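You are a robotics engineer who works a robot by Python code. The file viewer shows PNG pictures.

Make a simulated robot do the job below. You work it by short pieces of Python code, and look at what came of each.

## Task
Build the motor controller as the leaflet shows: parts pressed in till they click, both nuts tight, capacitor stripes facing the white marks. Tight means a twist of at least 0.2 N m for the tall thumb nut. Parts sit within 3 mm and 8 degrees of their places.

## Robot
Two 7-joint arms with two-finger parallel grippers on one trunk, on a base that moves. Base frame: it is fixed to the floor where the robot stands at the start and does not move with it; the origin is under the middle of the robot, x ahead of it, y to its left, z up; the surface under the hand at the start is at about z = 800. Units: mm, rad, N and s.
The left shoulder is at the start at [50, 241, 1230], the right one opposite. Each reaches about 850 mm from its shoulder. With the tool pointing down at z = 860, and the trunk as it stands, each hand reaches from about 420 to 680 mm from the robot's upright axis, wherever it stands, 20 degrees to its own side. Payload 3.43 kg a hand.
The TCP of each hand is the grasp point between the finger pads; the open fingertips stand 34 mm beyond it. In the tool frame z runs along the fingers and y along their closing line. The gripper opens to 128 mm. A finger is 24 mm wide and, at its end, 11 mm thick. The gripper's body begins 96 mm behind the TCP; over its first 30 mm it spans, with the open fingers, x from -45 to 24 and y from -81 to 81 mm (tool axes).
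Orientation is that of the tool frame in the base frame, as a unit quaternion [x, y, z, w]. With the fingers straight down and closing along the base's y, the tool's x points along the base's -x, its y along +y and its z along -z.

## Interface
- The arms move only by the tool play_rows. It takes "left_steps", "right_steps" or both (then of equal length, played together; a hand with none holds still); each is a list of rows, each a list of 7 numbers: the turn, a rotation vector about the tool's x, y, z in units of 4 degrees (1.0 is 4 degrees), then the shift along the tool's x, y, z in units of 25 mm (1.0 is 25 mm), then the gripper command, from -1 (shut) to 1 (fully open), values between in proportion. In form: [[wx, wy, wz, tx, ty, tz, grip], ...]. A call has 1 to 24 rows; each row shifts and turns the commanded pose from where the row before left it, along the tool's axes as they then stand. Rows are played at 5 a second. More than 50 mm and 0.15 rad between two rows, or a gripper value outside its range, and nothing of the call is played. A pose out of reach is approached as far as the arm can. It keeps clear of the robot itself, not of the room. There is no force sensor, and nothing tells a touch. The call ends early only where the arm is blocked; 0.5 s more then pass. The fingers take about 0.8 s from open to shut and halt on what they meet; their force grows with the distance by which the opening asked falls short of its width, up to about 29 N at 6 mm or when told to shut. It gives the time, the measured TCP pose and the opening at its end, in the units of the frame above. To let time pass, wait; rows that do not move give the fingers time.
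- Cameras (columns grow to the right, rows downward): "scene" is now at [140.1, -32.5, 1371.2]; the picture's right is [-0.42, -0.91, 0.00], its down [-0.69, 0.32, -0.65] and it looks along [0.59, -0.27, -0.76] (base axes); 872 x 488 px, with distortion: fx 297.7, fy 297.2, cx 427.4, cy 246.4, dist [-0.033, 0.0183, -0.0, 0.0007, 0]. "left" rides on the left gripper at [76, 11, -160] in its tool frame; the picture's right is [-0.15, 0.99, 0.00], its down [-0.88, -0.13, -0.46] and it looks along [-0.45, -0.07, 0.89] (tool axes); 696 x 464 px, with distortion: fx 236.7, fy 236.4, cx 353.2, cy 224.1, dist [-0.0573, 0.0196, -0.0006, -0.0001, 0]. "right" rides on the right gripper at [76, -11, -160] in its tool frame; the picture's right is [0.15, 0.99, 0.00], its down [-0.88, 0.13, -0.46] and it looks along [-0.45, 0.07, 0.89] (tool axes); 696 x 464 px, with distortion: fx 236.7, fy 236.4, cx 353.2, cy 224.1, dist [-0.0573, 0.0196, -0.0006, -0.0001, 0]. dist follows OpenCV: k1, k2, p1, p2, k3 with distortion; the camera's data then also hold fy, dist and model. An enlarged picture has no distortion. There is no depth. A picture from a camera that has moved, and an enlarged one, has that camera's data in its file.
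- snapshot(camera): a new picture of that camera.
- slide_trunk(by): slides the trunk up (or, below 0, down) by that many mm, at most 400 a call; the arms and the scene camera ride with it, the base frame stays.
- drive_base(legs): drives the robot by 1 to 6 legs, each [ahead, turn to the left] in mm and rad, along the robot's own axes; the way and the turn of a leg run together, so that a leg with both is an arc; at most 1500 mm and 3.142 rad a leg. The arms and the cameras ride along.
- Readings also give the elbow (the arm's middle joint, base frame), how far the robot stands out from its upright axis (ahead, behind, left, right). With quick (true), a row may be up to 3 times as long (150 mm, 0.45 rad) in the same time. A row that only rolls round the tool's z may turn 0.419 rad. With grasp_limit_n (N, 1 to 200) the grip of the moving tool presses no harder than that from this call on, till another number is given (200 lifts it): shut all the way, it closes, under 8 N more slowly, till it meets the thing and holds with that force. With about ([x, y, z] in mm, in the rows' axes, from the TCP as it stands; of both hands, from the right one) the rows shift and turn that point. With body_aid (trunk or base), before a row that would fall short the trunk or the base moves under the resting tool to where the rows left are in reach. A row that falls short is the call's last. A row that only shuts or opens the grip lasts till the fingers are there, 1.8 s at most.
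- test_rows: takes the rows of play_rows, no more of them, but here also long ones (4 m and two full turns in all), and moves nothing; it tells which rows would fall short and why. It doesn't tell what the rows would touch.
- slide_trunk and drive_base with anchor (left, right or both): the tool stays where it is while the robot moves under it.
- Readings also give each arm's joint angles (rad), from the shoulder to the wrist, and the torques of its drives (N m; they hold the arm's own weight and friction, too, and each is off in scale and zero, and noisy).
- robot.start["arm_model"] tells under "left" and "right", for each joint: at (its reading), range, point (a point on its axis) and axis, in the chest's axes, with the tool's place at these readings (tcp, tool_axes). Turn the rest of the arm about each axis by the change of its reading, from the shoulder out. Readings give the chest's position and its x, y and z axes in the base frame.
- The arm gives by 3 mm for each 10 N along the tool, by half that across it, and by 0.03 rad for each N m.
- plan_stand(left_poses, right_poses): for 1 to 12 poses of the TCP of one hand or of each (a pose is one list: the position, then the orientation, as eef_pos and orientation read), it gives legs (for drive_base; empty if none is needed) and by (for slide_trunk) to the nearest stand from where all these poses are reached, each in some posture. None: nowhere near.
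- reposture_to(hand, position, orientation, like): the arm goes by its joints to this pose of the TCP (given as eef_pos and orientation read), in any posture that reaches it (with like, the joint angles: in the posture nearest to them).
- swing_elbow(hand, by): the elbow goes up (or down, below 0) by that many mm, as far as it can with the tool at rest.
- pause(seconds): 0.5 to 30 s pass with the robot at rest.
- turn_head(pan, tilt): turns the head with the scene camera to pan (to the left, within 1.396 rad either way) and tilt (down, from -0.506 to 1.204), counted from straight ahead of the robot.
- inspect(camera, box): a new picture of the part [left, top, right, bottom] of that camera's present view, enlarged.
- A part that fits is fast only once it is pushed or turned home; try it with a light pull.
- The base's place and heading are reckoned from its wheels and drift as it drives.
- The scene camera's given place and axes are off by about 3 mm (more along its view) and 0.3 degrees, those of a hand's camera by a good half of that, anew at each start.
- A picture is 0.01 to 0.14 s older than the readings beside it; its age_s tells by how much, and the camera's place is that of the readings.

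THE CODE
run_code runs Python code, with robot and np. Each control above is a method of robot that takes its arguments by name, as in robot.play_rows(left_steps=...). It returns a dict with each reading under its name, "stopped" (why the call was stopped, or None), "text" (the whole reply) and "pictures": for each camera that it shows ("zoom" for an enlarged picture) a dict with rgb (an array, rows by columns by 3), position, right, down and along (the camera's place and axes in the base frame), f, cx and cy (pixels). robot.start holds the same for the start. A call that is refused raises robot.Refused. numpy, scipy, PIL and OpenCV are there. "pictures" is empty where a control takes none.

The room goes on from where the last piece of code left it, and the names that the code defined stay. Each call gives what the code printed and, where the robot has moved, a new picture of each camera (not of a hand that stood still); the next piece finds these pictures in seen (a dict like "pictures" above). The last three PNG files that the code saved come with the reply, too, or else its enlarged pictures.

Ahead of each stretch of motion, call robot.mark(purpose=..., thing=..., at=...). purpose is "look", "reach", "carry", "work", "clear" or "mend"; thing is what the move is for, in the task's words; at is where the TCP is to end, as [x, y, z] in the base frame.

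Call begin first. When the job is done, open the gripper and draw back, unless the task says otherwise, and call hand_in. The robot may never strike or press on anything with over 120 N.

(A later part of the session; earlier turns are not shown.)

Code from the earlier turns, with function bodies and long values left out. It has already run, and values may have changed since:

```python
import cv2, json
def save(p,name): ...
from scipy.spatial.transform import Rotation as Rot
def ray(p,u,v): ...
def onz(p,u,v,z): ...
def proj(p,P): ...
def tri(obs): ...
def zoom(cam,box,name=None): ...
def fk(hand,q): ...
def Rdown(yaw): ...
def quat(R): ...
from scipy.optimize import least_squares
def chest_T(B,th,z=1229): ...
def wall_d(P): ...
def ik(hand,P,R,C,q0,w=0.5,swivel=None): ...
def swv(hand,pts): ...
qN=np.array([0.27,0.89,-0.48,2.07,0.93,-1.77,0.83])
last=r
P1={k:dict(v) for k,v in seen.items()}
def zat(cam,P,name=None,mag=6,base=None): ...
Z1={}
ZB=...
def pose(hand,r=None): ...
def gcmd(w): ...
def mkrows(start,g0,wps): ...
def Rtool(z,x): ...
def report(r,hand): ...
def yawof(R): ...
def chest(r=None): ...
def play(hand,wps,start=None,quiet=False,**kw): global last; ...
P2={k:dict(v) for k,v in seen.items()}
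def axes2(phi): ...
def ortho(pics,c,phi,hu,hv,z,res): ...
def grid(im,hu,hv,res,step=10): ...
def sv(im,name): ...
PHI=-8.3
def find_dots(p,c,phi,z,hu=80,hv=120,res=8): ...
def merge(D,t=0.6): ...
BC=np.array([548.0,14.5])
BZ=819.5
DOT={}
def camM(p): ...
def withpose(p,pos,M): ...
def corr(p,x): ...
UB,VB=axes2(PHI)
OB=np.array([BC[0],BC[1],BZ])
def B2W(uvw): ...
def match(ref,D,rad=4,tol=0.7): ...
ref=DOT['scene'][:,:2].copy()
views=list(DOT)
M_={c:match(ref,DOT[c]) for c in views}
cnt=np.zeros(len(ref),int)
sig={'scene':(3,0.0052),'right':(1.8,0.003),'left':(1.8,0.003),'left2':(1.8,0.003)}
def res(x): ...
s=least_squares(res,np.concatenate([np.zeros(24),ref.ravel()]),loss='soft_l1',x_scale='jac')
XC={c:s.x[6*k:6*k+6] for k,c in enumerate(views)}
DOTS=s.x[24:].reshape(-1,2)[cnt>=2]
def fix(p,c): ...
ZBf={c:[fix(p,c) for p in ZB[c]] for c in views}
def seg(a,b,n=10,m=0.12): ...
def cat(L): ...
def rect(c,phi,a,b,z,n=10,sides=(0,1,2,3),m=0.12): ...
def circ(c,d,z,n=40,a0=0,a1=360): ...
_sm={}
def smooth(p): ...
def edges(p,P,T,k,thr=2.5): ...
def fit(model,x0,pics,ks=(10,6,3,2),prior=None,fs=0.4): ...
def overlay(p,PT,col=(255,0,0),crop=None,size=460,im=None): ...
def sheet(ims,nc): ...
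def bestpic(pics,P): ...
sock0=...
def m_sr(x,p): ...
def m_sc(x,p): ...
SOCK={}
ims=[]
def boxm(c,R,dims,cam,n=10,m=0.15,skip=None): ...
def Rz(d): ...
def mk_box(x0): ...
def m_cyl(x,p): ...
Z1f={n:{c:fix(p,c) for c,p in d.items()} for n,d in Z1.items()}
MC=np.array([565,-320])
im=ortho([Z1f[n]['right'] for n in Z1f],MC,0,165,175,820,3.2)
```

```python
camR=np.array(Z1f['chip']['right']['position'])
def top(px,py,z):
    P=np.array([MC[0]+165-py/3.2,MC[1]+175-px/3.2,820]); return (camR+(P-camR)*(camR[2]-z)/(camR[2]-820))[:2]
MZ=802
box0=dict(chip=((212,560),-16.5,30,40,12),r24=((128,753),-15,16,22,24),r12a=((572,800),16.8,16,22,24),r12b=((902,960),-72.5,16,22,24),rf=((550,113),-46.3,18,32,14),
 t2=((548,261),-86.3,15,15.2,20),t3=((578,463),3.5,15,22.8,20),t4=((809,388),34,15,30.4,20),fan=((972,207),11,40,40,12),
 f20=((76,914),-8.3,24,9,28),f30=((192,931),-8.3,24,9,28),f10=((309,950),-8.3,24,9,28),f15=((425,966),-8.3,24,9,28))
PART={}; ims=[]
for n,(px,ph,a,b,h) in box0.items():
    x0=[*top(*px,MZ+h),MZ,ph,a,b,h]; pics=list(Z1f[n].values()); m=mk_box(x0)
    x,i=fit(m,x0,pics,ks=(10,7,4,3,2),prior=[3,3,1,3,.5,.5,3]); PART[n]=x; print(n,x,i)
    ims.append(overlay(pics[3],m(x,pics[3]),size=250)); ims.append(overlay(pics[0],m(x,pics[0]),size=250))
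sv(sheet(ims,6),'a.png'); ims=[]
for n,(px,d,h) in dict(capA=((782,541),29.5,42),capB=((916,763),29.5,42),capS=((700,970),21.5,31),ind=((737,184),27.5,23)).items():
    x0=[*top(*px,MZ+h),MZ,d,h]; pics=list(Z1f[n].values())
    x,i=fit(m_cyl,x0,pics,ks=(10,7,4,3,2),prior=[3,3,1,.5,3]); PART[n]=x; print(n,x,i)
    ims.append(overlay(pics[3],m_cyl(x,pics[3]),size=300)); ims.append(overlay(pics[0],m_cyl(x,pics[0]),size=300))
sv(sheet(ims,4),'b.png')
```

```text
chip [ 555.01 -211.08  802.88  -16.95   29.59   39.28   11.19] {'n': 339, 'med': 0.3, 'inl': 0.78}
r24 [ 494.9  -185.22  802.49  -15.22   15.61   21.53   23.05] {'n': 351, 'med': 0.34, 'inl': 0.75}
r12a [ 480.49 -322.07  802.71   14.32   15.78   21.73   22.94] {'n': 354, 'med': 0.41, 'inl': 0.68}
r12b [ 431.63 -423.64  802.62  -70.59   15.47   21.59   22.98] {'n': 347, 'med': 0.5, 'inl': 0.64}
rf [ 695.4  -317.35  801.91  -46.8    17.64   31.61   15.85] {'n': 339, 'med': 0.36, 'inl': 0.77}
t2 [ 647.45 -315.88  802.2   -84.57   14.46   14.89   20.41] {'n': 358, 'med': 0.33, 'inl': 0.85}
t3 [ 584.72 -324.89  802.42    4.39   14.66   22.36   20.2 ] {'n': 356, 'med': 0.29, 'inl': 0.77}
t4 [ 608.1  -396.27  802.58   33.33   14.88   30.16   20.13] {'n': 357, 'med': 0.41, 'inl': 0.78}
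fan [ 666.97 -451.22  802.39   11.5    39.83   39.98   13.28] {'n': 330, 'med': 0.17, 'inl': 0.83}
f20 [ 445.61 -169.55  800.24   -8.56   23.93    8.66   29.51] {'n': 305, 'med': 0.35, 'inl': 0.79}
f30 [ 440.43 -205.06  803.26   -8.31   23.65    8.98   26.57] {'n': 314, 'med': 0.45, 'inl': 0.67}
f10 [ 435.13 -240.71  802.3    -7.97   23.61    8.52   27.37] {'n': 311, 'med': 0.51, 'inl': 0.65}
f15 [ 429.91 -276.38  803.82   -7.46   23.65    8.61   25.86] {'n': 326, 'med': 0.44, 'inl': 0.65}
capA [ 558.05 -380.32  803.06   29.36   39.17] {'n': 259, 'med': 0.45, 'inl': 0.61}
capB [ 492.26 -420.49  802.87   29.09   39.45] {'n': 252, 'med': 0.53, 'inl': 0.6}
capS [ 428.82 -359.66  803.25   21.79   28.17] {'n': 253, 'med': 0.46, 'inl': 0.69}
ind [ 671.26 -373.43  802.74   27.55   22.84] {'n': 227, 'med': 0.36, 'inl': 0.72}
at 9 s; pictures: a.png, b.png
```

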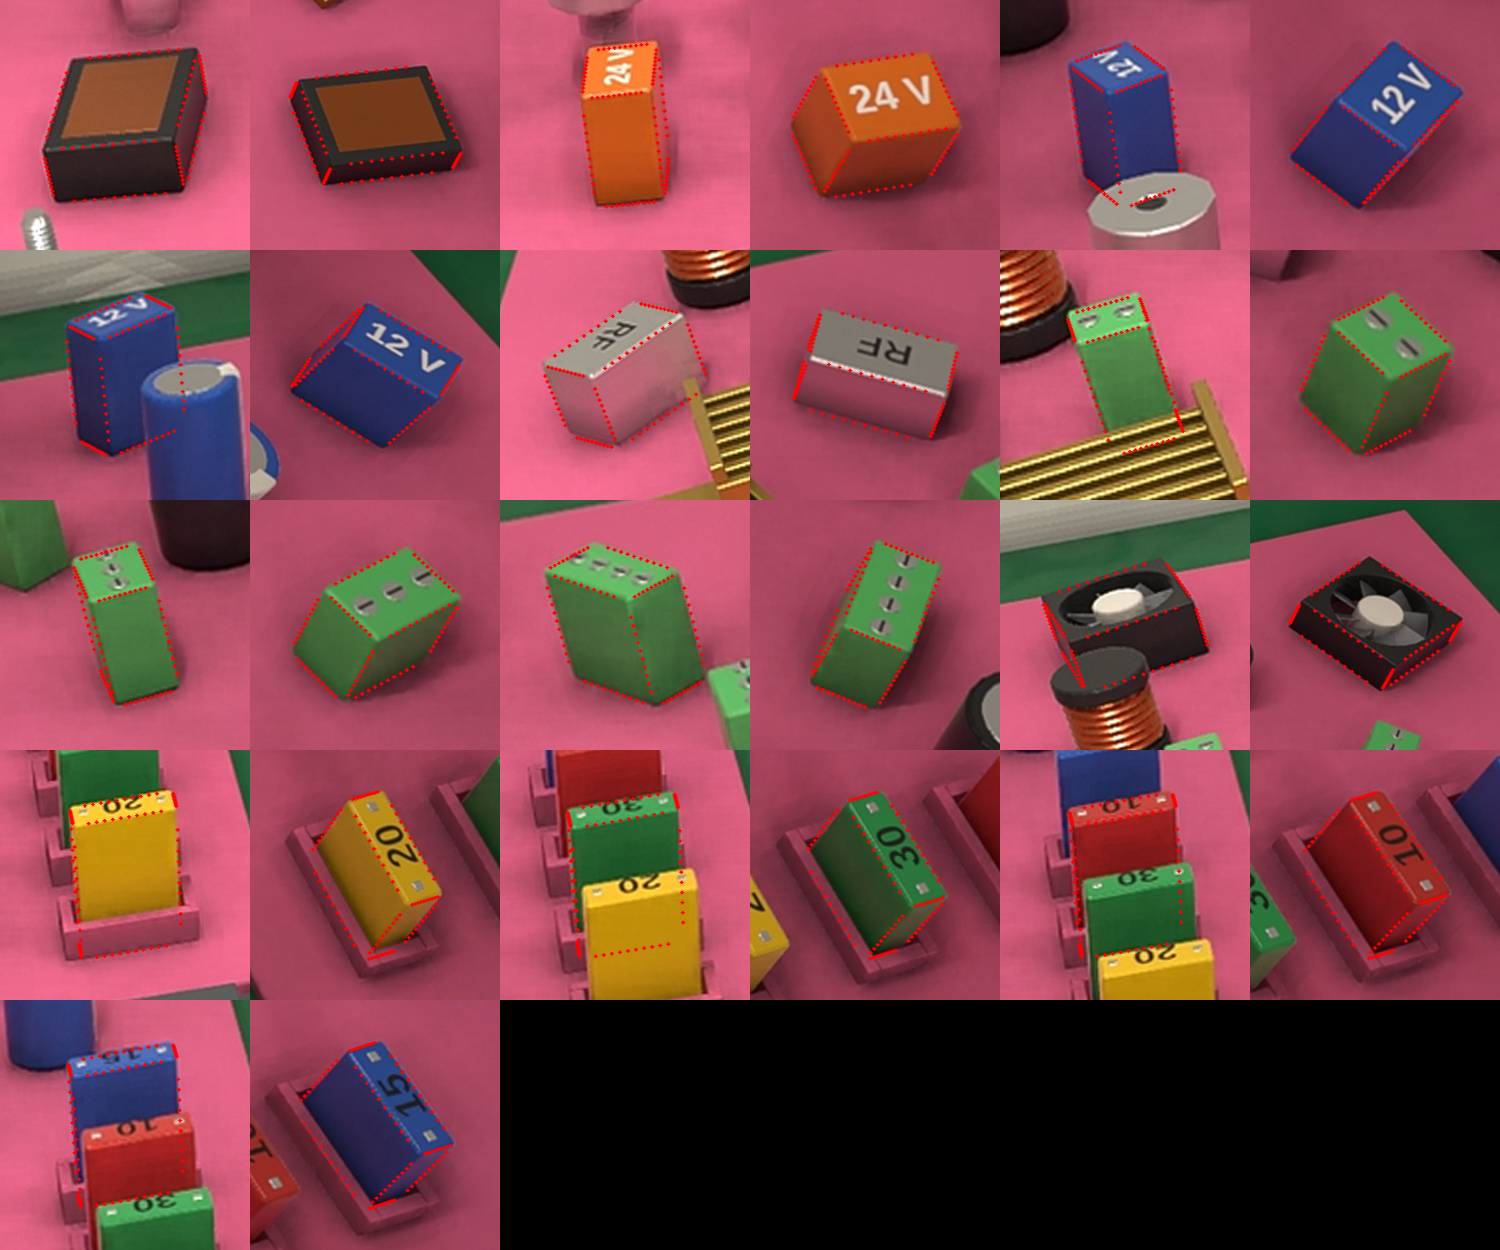

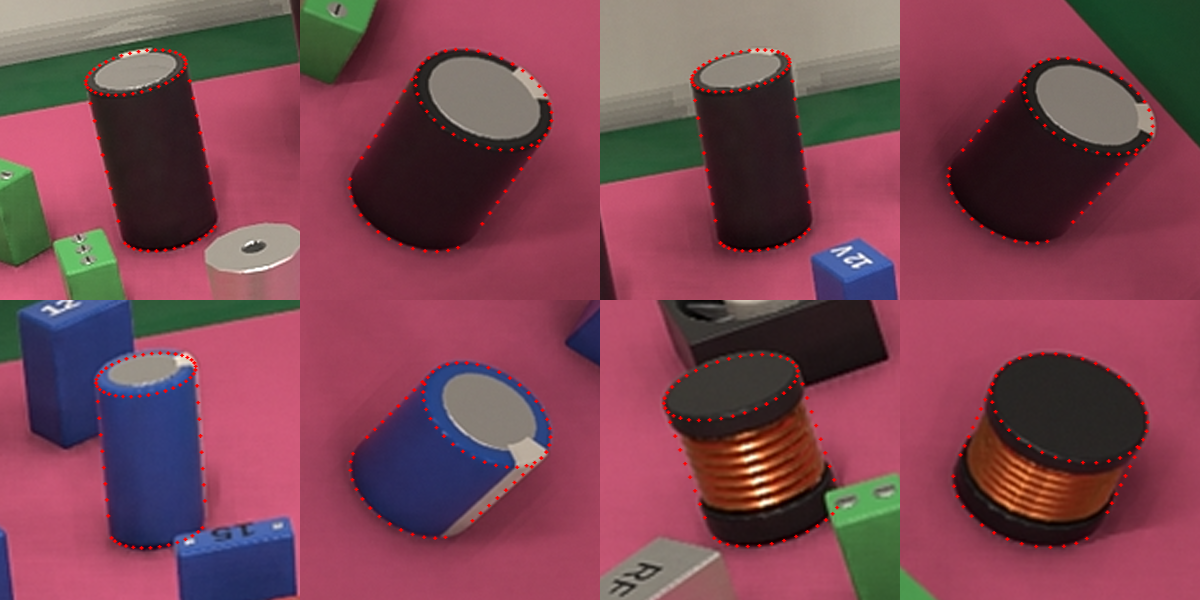

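```python
def crop(p,P,r,size=500):
    return overlay(p,np.array([P]),crop=r,size=size)
ims=[crop(Z1f['hs'][c],[650,-240,815],170) for c in views]
ims+=[crop(Z1f['nut1']['left2'],[491,-228,820],70),crop(Z1f['nut2']['left2'],[542,-270,820],70)]
sv(sheet(ims,3),'a.png')
def m_stud(x,p):
    c=B2W(x[:2])[:2]; d,h=x[2:4]; cam=np.array(p['position']); a=np.degrees(np.arctan2(cam[1]-c[1],cam[0]-c[0])); L=[circ(c,d,BZ,8,a-70,a+70)]
    for s in (1,-1):
        e=c+d/2*np.array([np.cos(np.radians(a+s*90)),np.sin(np.radians(a+s*90))]); L.append(seg([*e,BZ],[*e,BZ+h],14))
    L.append(circ(c,d-1,BZ+h,8,a+120,a+240))
    return cat(L)
ims=[]
for n,v in (('studL',-31),('studR',-105)):
    pics=[bestpic(ZBf[c],B2W([48.6,v,15])) for c in views]
    x,i=fit(m_stud,[48.6,v,5,30],pics,ks=(10,6,4,3,2),prior=[3,3,1,4]); SOCK[n]=x; print(n,x,i)
    ims+=[overlay(p,m_stud(x,p),size=300) for p in pics]
sv(sheet(ims,4),'b.png')
```

```text
studL [ 48.66 -29.98   5.93  29.03] {'n': 175, 'med': 0.26, 'inl': 0.76}
studR [  48.52 -106.03    5.9    29.17] {'n': 175, 'med': 0.23, 'inl': 0.82}
at 9 s; pictures: a.png, b.png
```

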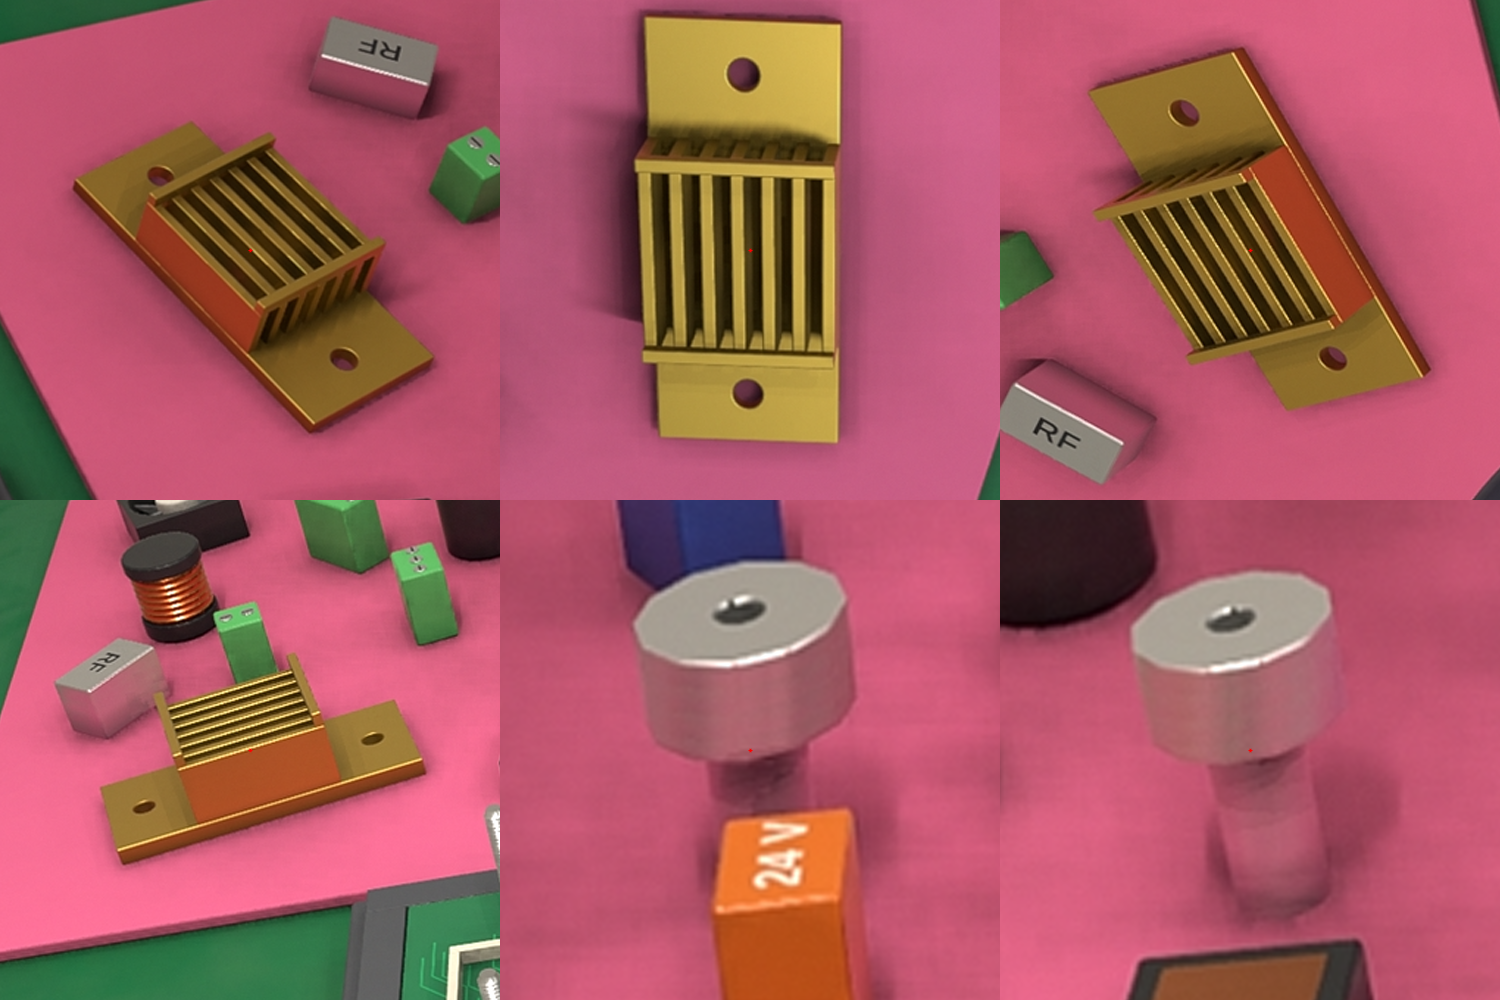

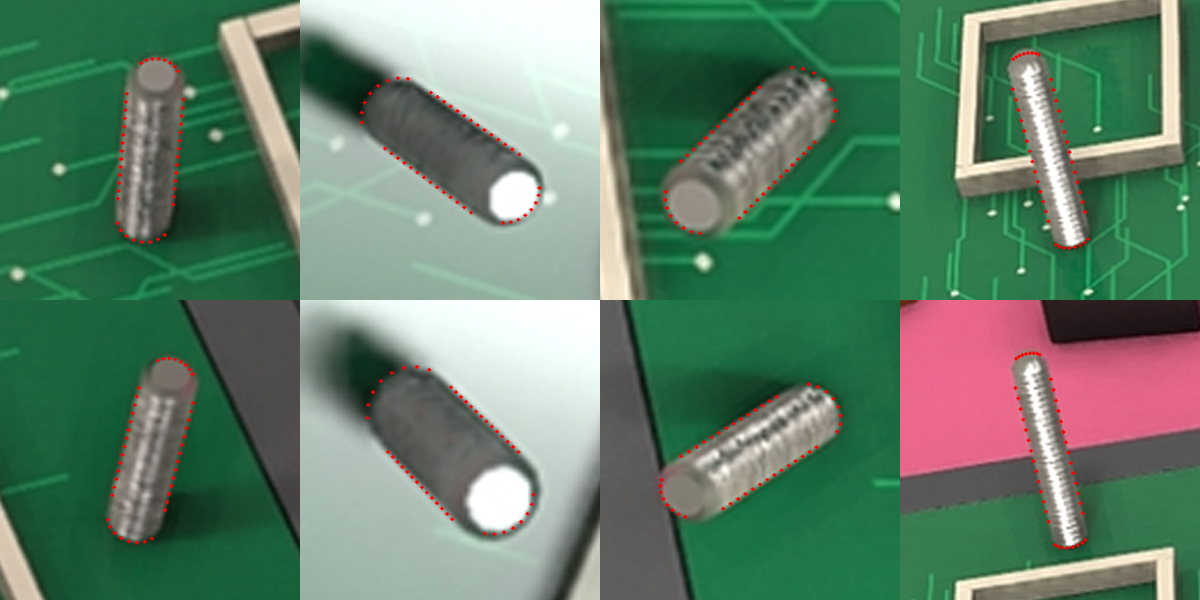

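```python
def m_hs(x,p):
    cx,cy,ph,zf,a,b,hd,hs_,zl,la,li,lo,zt=x; U,V=axes2(ph); c=np.array([cx,cy,0]); L=[]
    for s in (1,-1):
        e=c+s*b/2*V+[0,0,zf]; L.append(seg(e-a/2*U,e+a/2*U,12))
        for t in (1,-1): L.append(seg(e+t*a/2*U,e+t*a/2*U-s*14*V,5))
        L.append(circ(c+s*hs_*V,hd,zf,14))
        L.append(rect(c+s*(li+lo)/2*V,ph,la,lo-li,zl,10,(1,3),0.08)); L.append(rect(c+s*(li+lo)/2*V,ph,la,lo-li,zl,2,(0,2),0.3))
        e=c+s*(a/2)*U+[0,0,zt]; L.append(seg(e-17*V,e+17*V,8))
    return cat(L)
pics=list(Z1f['hs'].values())
h1=tri([(Z1f['hs']['right'],*( (np.array([243,75])-250)*340/500+proj(Z1f['hs']['right'],[650,-240,815]) )),(Z1f['hs']['scene'],*((np.array([343,359])-250)*340/500+proj(Z1f['hs']['scene'],[650,-240,815])))])
h2=tri([(Z1f['hs']['right'],*( (np.array([247,394])-250)*340/500+proj(Z1f['hs']['right'],[650,-240,815]) )),(Z1f['hs']['left2'],*((np.array([143,307])-250)*340/500+proj(Z1f['hs']['left2'],[650,-240,815])))])
l1=tri([(Z1f['hs']['right'],*( (np.array([135,156])-250)*340/500+proj(Z1f['hs']['right'],[650,-240,815]) )),(Z1f['hs']['left2'],*((np.array([297,155])-250)*340/500+proj(Z1f['hs']['left2'],[650,-240,815])))])
print(h1,h2,l1)
c=(h1[0]+h2[0])/2; d=h2[0]-h1[0]; ph=np.degrees(np.arctan2(d[1],d[0]))-90
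x0=[c[0],c[1],ph,c[2],44,100,7.5,38,l1[0][2],45,20.5,23.5,l1[0][2]-3]
x,i=fit(m_hs,x0,pics,ks=(8,5,3,2,2),prior=[2,2,2,1,2,2,1,.5,2,2,1,1,2]); PART['hs']=x; print(x,i)
ims=[overlay(p,m_hs(x,p),size=600) for p in pics]; sv(sheet(ims,2),'a.png')
def m_nut(x,p):
    c=x[:2]; zt,D,hd,hh,sd,z0=x[2:8]; cam=np.array(p['position']); a=np.degrees(np.arctan2(cam[1]-c[1],cam[0]-c[0]))
    L=[circ(c,D,zt,48),circ(c,hd,zt,20),circ(c,D,zt-hh,14,a-70,a+70),circ(c,sd,z0,10,a-70,a+70)]
    for s in (1,-1):
        e=c+sd/2*np.array([np.cos(np.radians(a+s*89)),np.sin(np.radians(a+s*89))]); L.append(seg([*e,z0],[*e,z0+12],6))
    return cat(L)
ims=[]
for n,px in (('nut1',(268,770)),('nut2',(405,600))):
    pics=list(Z1f[n].values())
    x,i=fit(m_nut,[*top(*px,836),836,26,7,12,13,802],pics,ks=(8,5,3,2,2),prior=[2,2,2,1,1,2,2,1]); PART[n]=x; print(n,x,i)
    ims+=[overlay(p,m_nut(x,p),size=330) for p in pics]
sv(sheet(ims,4),'b.png')
```

```text
(array([ 612.4 , -246.01,  807.16]), [0.05, 0.05]) (array([ 688.08, -237.79,  807.25]), [0.06, 0.06]) (array([ 628.74, -266.22,  827.26]), [0.1, 0.1])
[ 650.06 -241.84  -83.67  807.1    43.95   99.98    7.21   38.07  828.17   44.02   20.51   23.37  823.93] {'n': 544, 'med': 0.25, 'inl': 0.97}
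nut1 [ 490.06 -228.5   835.19   26.41    6.41   10.85   13.05  802.12] {'n': 355, 'med': 0.35, 'inl': 0.82}
nut2 [ 541.14 -269.46  835.02   26.43    6.44   10.64   13.07  802.03] {'n': 376, 'med': 0.42, 'inl': 0.77}
at 9 s; pictures: a.png, b.png
```

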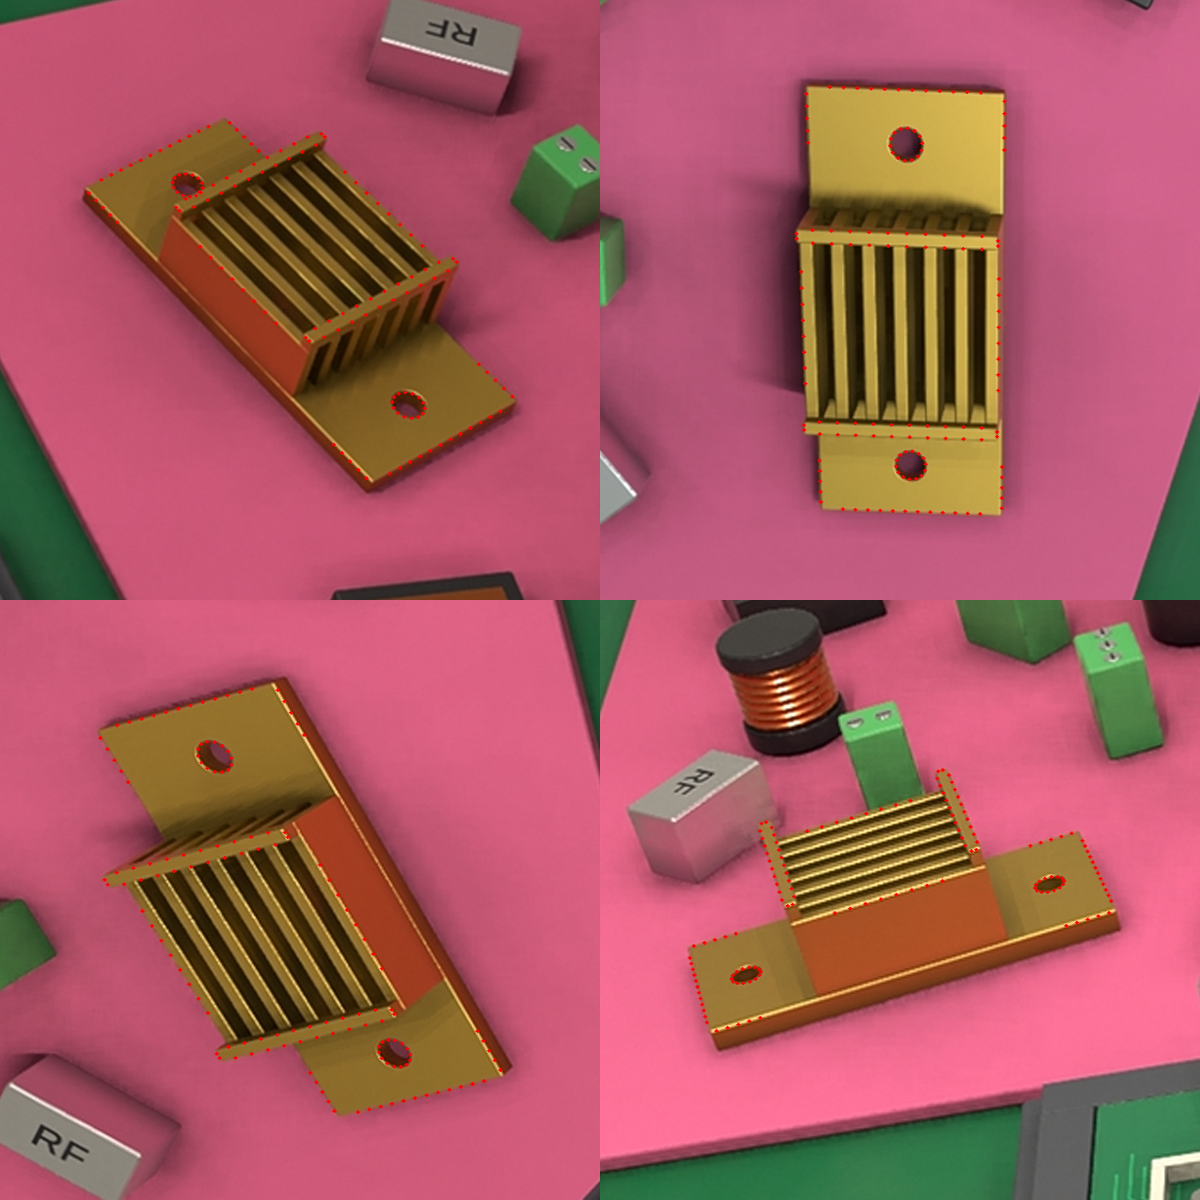

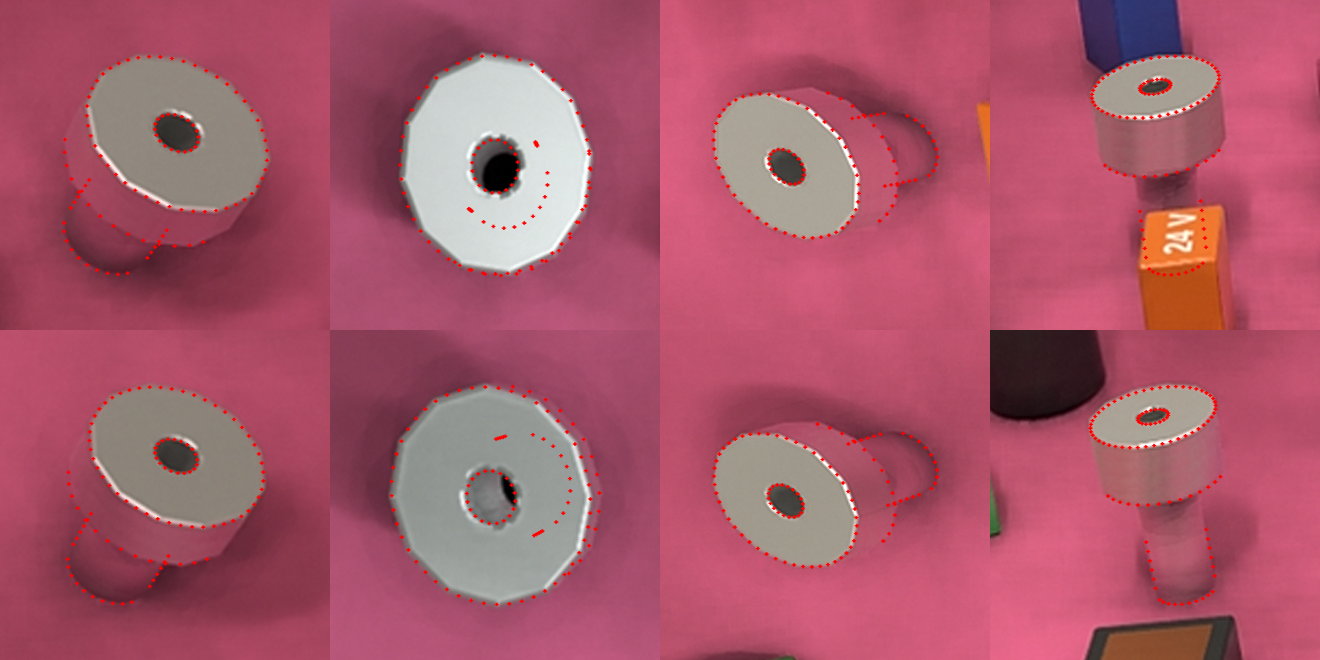

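```python
print(tri([(fix(P1['scene'],'scene'),552,166),(fix(P2['left'],'left2'),210,60)]))
print('table right edge',onz(fix(P1['right'],'right'),168,20,800),onz(fix(P1['right'],'right'),176,250,800))
print([round(wall_d(onz(fix(P1['right'],'right'),*uv,800)),1) for uv in ((168,20),(172,150),(176,250))])
C=chest()
for P,psi in (([555,-211,960],73),([555,-211,845],73),([586,-60,860],81.7),([586,-60,860],-98.3),([667,-451,850],-78.5),([612,102,890],-139),([612,102,890],-98),([432,-424,850],-70.6),([445,-170,850],-8.3),([480,-73,870],-98.3),([480,-73,870],81.7),([509,126,870],-8.3)):
    for sw in (60,80):
        q,e,E=ik('right',P,Rdown(psi),C,qN,w=0.01,swivel=sw); print(P,psi,sw,q,round(e,1),round(wall_d(E)))
q1,e,E=ik('right',[555,-211,960],Rdown(73),C,qN,w=0.01,swivel=80); q0=np.array(last['right_joint angles'])
for s_ in np.linspace(0,1,11):
    p,R,pts,_=fk('right',q0+(q1-q0)*s_); p=C[1]@p+C[0]; E=C[1]@pts[3]+C[0]; W=C[1]@pts[5]+C[0]
    print(p,round(wall_d(p)),E,round(wall_d(E)),round(wall_d(W)),R[:,2])
```

```text
(array([ 931.27, -603.78,  794.9 ]), [2.74, 2.74])
table right edge [ 427.44 -524.2   800.  ] [ 886.81 -597.86  800.  ]
[np.float64(2.7), np.float64(-1.2), np.float64(-5.5)]
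[555, -211, 960] 73 60 [ 0.33  1.05 -0.16  2.07  1.22 -1.97 -0.71] 0.0 165
[555, -211, 960] 73 80 [ 0.64  1.33 -0.64  2.07  1.41 -1.68 -0.63] 0.0 134
[555, -211, 845] 73 60 [ 0.1   0.92 -0.19  1.96  0.95 -1.75 -0.84] 0.0 183
[555, -211, 845] 73 80 [ 0.32  1.19 -0.59  1.96  1.14 -1.5  -0.69] 0.0 147
[586, -60, 860] 81.7 60 [ 0.63  0.76 -0.83  1.97  0.98 -1.78 -0.53] 0.0 239
[586, -60, 860] 81.7 80 [ 1.    0.9  -1.31  1.97  1.18 -1.52 -0.39] 0.0 216
[586, -60, 860] -98.3 60 [ 0.63  0.76 -0.83  1.97  0.98 -1.78  2.61] 0.0 239
[586, -60, 860] -98.3 80 [ 1.    0.9  -1.31  1.97  1.18 -1.52  2.75] 0.0 216
[667, -451, 850] -78.5 60 [ 0.87  0.92 -0.56  0.71  1.   -1.52  0.96] 0.0 204
[667, -451, 850] -78.5 80 [ 1.01  1.01 -1.01  0.71  1.32 -1.41  1.01] 0.0 192
[612, 102, 890] -139 60 [ 0.5   0.03 -0.54  1.69  0.33 -2.01  3.  ] 51.5 445
[612, 102, 890] -139 80 [ 0.52  0.05 -0.56  1.68  0.37 -2.01  3.  ] 53.3 440
[612, 102, 890] -98 60 [ 0.98  0.36 -1.17  1.73  1.04 -1.8   2.91] 0.0 365
[612, 102, 890] -98 80 [ 1.23  0.42 -1.47  1.73  1.26 -1.58  3.  ] 2.5 353
[432, -424, 850] -70.6 60 [-0.53  0.84  0.73  1.75  0.97 -1.73  0.92] 0.0 169
[432, -424, 850] -70.6 80 [-0.83  1.04  0.75  1.75  1.2  -1.49  1.05] 0.0 135
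[445, -170, 850] -8.3 60 [-0.37  0.87  0.07  2.37  0.85 -1.79  0.7 ] 0.0 177
[445, -170, 850] -8.3 80 [-0.37  1.19 -0.07  2.37  0.99 -1.53  0.9 ] 0.0 132
[480, -73, 870] -98.3 60 [ 0.29  0.91 -0.64  2.36  0.93 -1.84  2.73] 0.0 196
[480, -73, 870] -98.3 80 [ 0.76  1.11 -1.18  2.36  1.08 -1.56  2.9 ] 0.0 170
[480, -73, 870] 81.7 60 [ 0.29  0.91 -0.64  2.36  0.93 -1.84 -0.41] 0.0 196
[480, -73, 870] 81.7 80 [ 0.76  1.11 -1.18  2.36  1.08 -1.56 -0.24] 0.0 170
[509, 126, 870] -8.3 60 [ 0.9   0.36 -1.33  2.02  0.99 -1.81  1.66] 0.0 363
[509, 126, 870] -8.3 80 [ 1.22  0.39 -1.63  2.02  1.19 -1.54  1.8 ] 0.0 362
[ 582.12 -199.62 1113.92] 346 [ 312.03 -257.71 1467.31] 250 346 [-0. -0. -1.]
[ 564.48 -232.65 1109.33] 311 [ 288.18 -287.14 1448.64] 218 310 [-0.  0. -1.]
[ 547.23 -257.93 1098.12] 283 [ 267.82 -313.38 1424.43] 189 280 [-0.01  0.01 -1.  ]
[ 532.21 -275.29 1081.66] 264 [ 251.99 -336.04 1395.56] 164 258 [-0.02  0.03 -1.  ]
[ 520.87 -284.87 1061.62] 253 [ 241.5  -354.77 1363.14] 144 245 [-0.03  0.04 -1.  ]
[ 514.18 -287.07 1039.77] 250 [ 236.94 -369.29 1328.4 ] 129 239 [-0.04  0.05 -1.  ]
[ 512.64 -282.49 1017.89] 254 [ 238.61 -379.4  1292.68] 119 243 [-0.05  0.06 -1.  ]
[ 516.35 -271.85  997.63] 265 [ 246.54 -384.95 1257.35] 115 254 [-0.05  0.05 -1.  ]
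[ 525.07 -255.91  980.44] 282 [ 260.47 -385.86 1223.75] 116 273 [-0.05  0.04 -1.  ]
[ 538.23 -235.4   967.57] 304 [ 279.88 -382.15 1193.13] 122 299 [-0.03  0.03 -1.  ]
[ 555. -211.  960.] 331 [ 303.98 -373.87 1166.62] 134 331 [ 0. -0. -1.]
at 9 s; pictures: none, as the robot has not moved
```

```python
q1,e,E=ik('right',[555,-211,945],Rdown(73),chest(),qN,w=0.01,swivel=74); print(q1,e,E)
robot.mark(purpose='reach',thing='chip',at=[555,-211,945])
r=robot.reposture_to(hand='right',position=[555,-211,945],orientation=quat(Rdown(73)),like=[float(v) for v in q1]); last=r
report(r,'right'); print(r['text'])
```

```text
[ 0.43  1.23 -0.41  2.07  1.32 -1.75 -0.66] 8.600194550526596e-07 [ 301.66 -365.83 1133.59]
right t 12.1 p [ 554.9 -211.2  943.5] yaw 72.91 z-axis [ 0.  0. -1.] w 127.9 stopped None
   q [0.401, 1.232, -0.405, 2.066, 1.302, -1.733, -0.663] tq [6.6, 9.01, 5.83, 2.11, -0.08, 0.06, 0.03] elbow [302.1, -361.8, 1139.8] wall 146
time_s: 12.1
left_eef_pos: [580.1, 325.7, 955.8]
left_orientation: [-0.568, 0.654, -0.326, -0.377]
left_grip_width: 127.8
left_joint angles: [1.1, 1.148, -1.484, 1.758, 2.44, -0.998, 1.543]
left_joint torques: [8.11, 4.11, 6.97, 1.03, 1.22, 0.09, -0.09]
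left_elbow: [369.0, 682.7, 1169.2]
right_eef_pos: [554.9, -211.2, 943.5]
right_orientation: [-0.594, 0.804, 0.0, 0.0]
right_grip_width: 127.9
right_joint angles: [0.401, 1.232, -0.405, 2.066, 1.302, -1.733, -0.663]
right_joint torques: [6.6, 9.01, 5.83, 2.11, -0.08, 0.06, 0.03]
right_elbow: [302.1, -361.8, 1139.8]
trunk travel left (down, up): [-401.0, 0.0]
robot x, y, heading: [190.9, 164.9, 0.001]
stands out: [486.0, 280.0, 579.0, 602.0]
chest position: [189.7, 167.2, 1232.5]
chest axes: [[1.0, 0.0016, 0.0], [-0.0016, 1.0, 0.0], [0.0, 0.0, 1.0]]
head pan, tilt: [-0.435, 0.866]
at 12 s; pictures: scene, right
```

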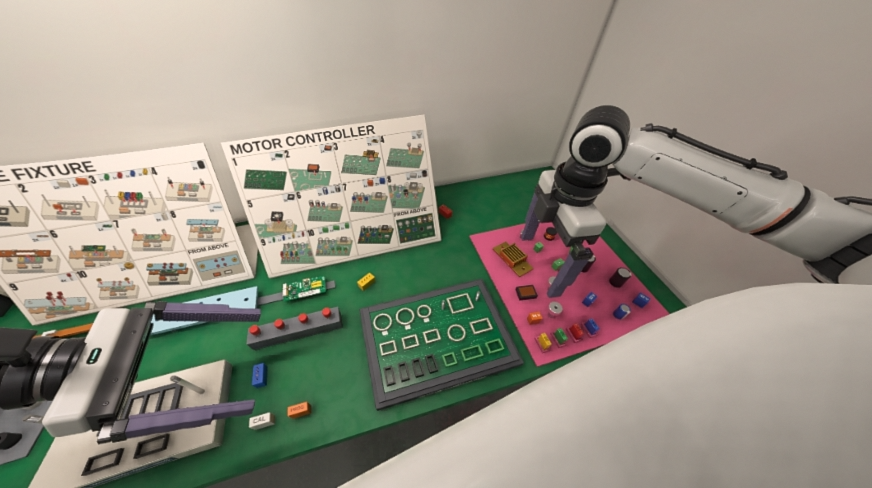

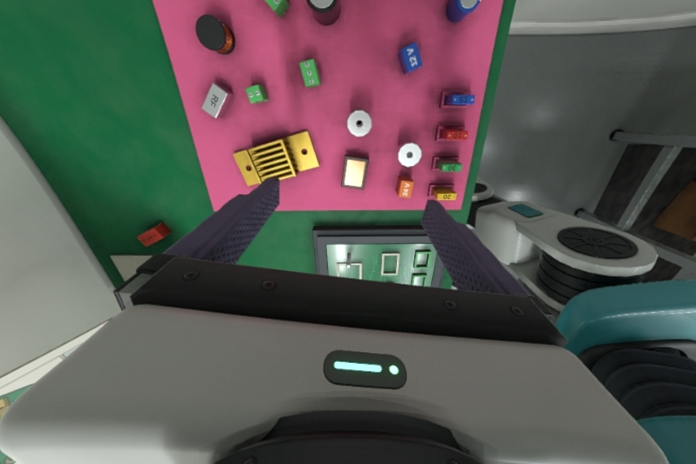

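```python
def snap(cam):
    p=robot.snapshot(camera=cam)['pictures'][cam]; return p
def zt(cam,base,P,mag=6,name=None):
    u,v=proj(base,P); H,W=base['rgb'].shape[:2]; w=W/mag/2; h=H/mag/2
    u=min(max(u,w),W-w); v=min(max(v,h),H-h)
    return zoom(cam,[u-w,v-h,u+w,v+h],name)
def applyx(p,x):
    pos,M=corr(p,x); return withpose(p,pos,M)
def local_dots(pics,x0=np.zeros(6),sig=(2.0,0.004),verbose=True):
    Ds=[]
    for p in pics:
        D=find_dots(applyx(p,x0),BC,PHI,BZ,res=8)
        if len(D): Ds.append(D)
    if not Ds: return x0,0
    D=merge(np.concatenate(Ds)); Mm=match(DOTS,D,rad=5,tol=0.8)
    if len(Mm)<4: print('few dots',len(Mm)); return x0,len(Mm)
    I,J=np.array(Mm).T; P=B2W(DOTS[J])
    def f(x):
        pos,M=corr(pics[0],x); cc=(P-pos)@M
        return np.concatenate([((cc[:,:2]/cc[:,2:]-D[I,2:])*cc[:,2:]/0.04).ravel(),(x[:3]-x0[:3])/sig[0],(x[3:]-x0[3:])/sig[1]])
    s=least_squares(f,x0,loss='cauchy',x_scale='jac')
    if verbose: print('dots',len(I),'med mm %.3f'%(np.median(np.abs(s.fun[:-6]))*0.04),s.x[:3],np.degrees(s.x[3:]))
    return s.x,len(I)
BT=([500,-50,BZ],[590,-65,BZ],[510,20,BZ],[600,10,BZ],[520,95,BZ],[610,80,BZ])
def loc(cam,pts=BT,mag=6,x0=None):
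    b=snap(cam); pics=[zt(cam,b,P,mag) for P in pts]
    x,n=local_dots(pics,XL.get(cam,np.zeros(6)) if x0 is None else x0); return b,pics,x
XL={'left':XC['left2'].copy(),'scene':XC['scene'].copy()}
bl,pl,xl=loc('left',BT[1:4]); XL['left']=xl
bs,ps_,xs=loc('scene',BT[1:4]); XL['scene']=xs
br=snap('right'); pr=[zt('right',br,P,4) for P in ([500,-50,BZ],[590,-65,BZ])]
xr,n=local_dots(pr)
pt,Rt=pose('right')
print('mount',Rt.T@(br['position']-pt)); print(np.round(Rt.T@camM(br),4))
fz=applyx(zt('left',bl,pt+[0,0,20],3.0),xl); save(fz,'a.png')
fs_=applyx(zt('scene',bs,pt+[0,0,90],2.2),xs); save(fs_,'b.png')
cz=zt('right',br,[555,-211,808],4); save(cz,'c.png')
```

```text
dots 78 med mm 0.008 [-0.17 -0.8   0.14] [-0.07 -0.14  0.15]
dots 100 med mm 0.008 [ 0.03  2.44 -0.18] [-0.34 -0.02  0.08]
dots 12 med mm 0.004 [ 0.41 -1.08  0.59] [-0.05 -0.13 -0.18]
mount [  74.81  -12.22 -160.8 ]
[[ 0.15 -0.88 -0.45]
 [ 0.99  0.13  0.07]
 [-0.   -0.45  0.89]]
at 12 s; pictures: a.png, b.png, c.png
```

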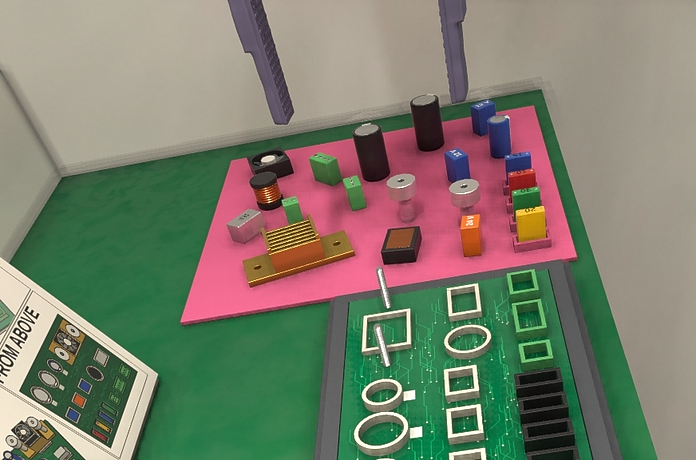

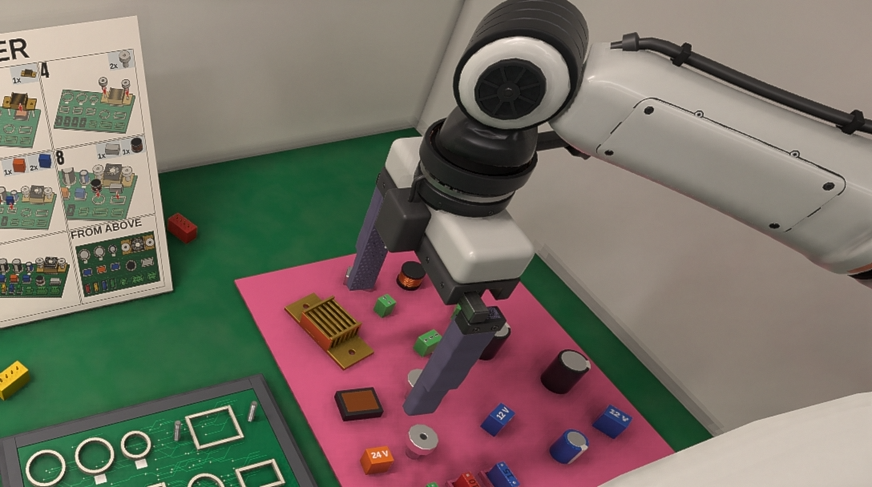

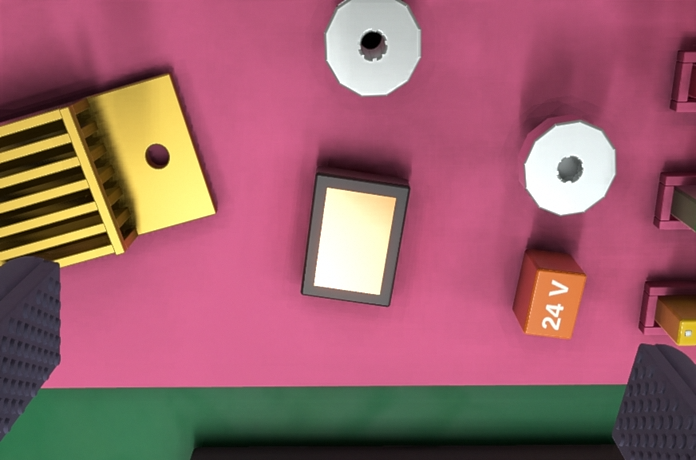

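```python
def tipm(p,R,w,s,L=30):
    K=[p+R@np.array([x,s*(w/2+y),34]) for x,y in ((12,0),(-12,0),(-12,11),(12,11))]
    Ls=[seg(K[i],K[(i+1)%4],7,0) for i in range(4)]+[seg(k,k-R[:,2]*L,7,0) for k in K]
    return cat(Ls)
ims=[]; FP={}
for s_ in (1,-1):
    c=pt+Rt@np.array([0,s_*69,20])
    for cam,b,x in (('left',bl,xl),('scene',bs,xs),('right',br,xr)):
        p=applyx(zt(cam,b,c,6 if cam!='right' else 4),x); FP[cam,s_]=p
        ims.append(overlay(p,tipm(pt,Rt,127.9,s_),size=500))
sv(sheet(ims,3),'a.png')
```

```text
at 12 s; pictures: a.png
```

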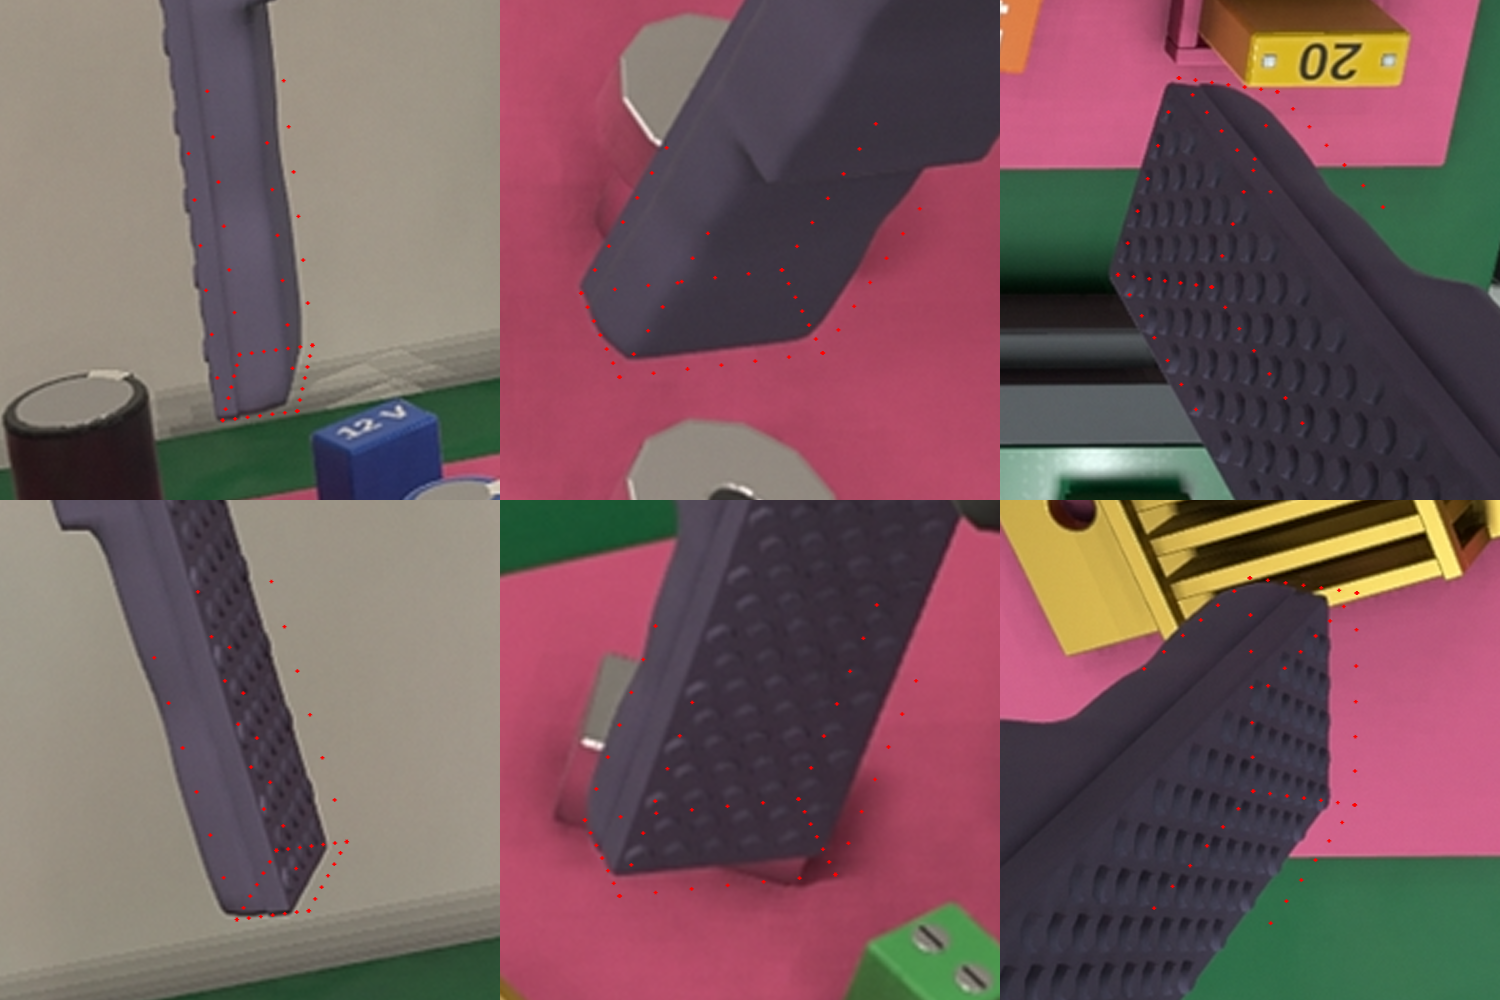

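```python
def padm(x,p):
    dx,dy,dz,hw,fw,tp=x; cam,s=p['tag']
    P=lambda a,z: pt+Rt@np.array([dx+a*(fw/2+tp*z),dy+s*hw,34+dz-z])
    tip=seg(P(1,0),P(-1,0),12); cs=seg(P(1,2),P(1,28),12); far=seg(P(-1,2),P(-1,28),12)
    L={('right',1):[tip,far],('right',-1):[tip,far],('scene',-1):[tip,cs],('scene',1):[far],('left',-1):[tip,cs],('left',1):[far]}[cam,s]
    return cat(L)
for k,p in FP.items(): p['tag']=k
pics=list(FP.values())
x,i=fit(padm,[0,-1.7,-0.3,64.8,22.5,0],pics,ks=(8,5,3,2),prior=[2,2,2,1,1,.05]); print(x,i); PADX=x
sv(sheet([overlay(p,padm(x,p),size=450) for p in pics],3),'a.png')
ptrue=pt+Rt@x[:3]; print('true TCP in my frame',ptrue,'reading',pt)
cpos,cM=corr(br,xr); print('camera in tool',Rt.T@(cpos-ptrue))
```

```text
[-0.24 -1.98  0.16 64.86 24.12 -0.01] {'n': 120, 'med': 0.21, 'inl': 0.85}
true TCP in my frame [ 556.86 -211.55  943.34] reading [ 554.9 -211.2  943.5]
camera in tool [  75.97  -10.95 -161.55]
at 12 s; pictures: a.png
```

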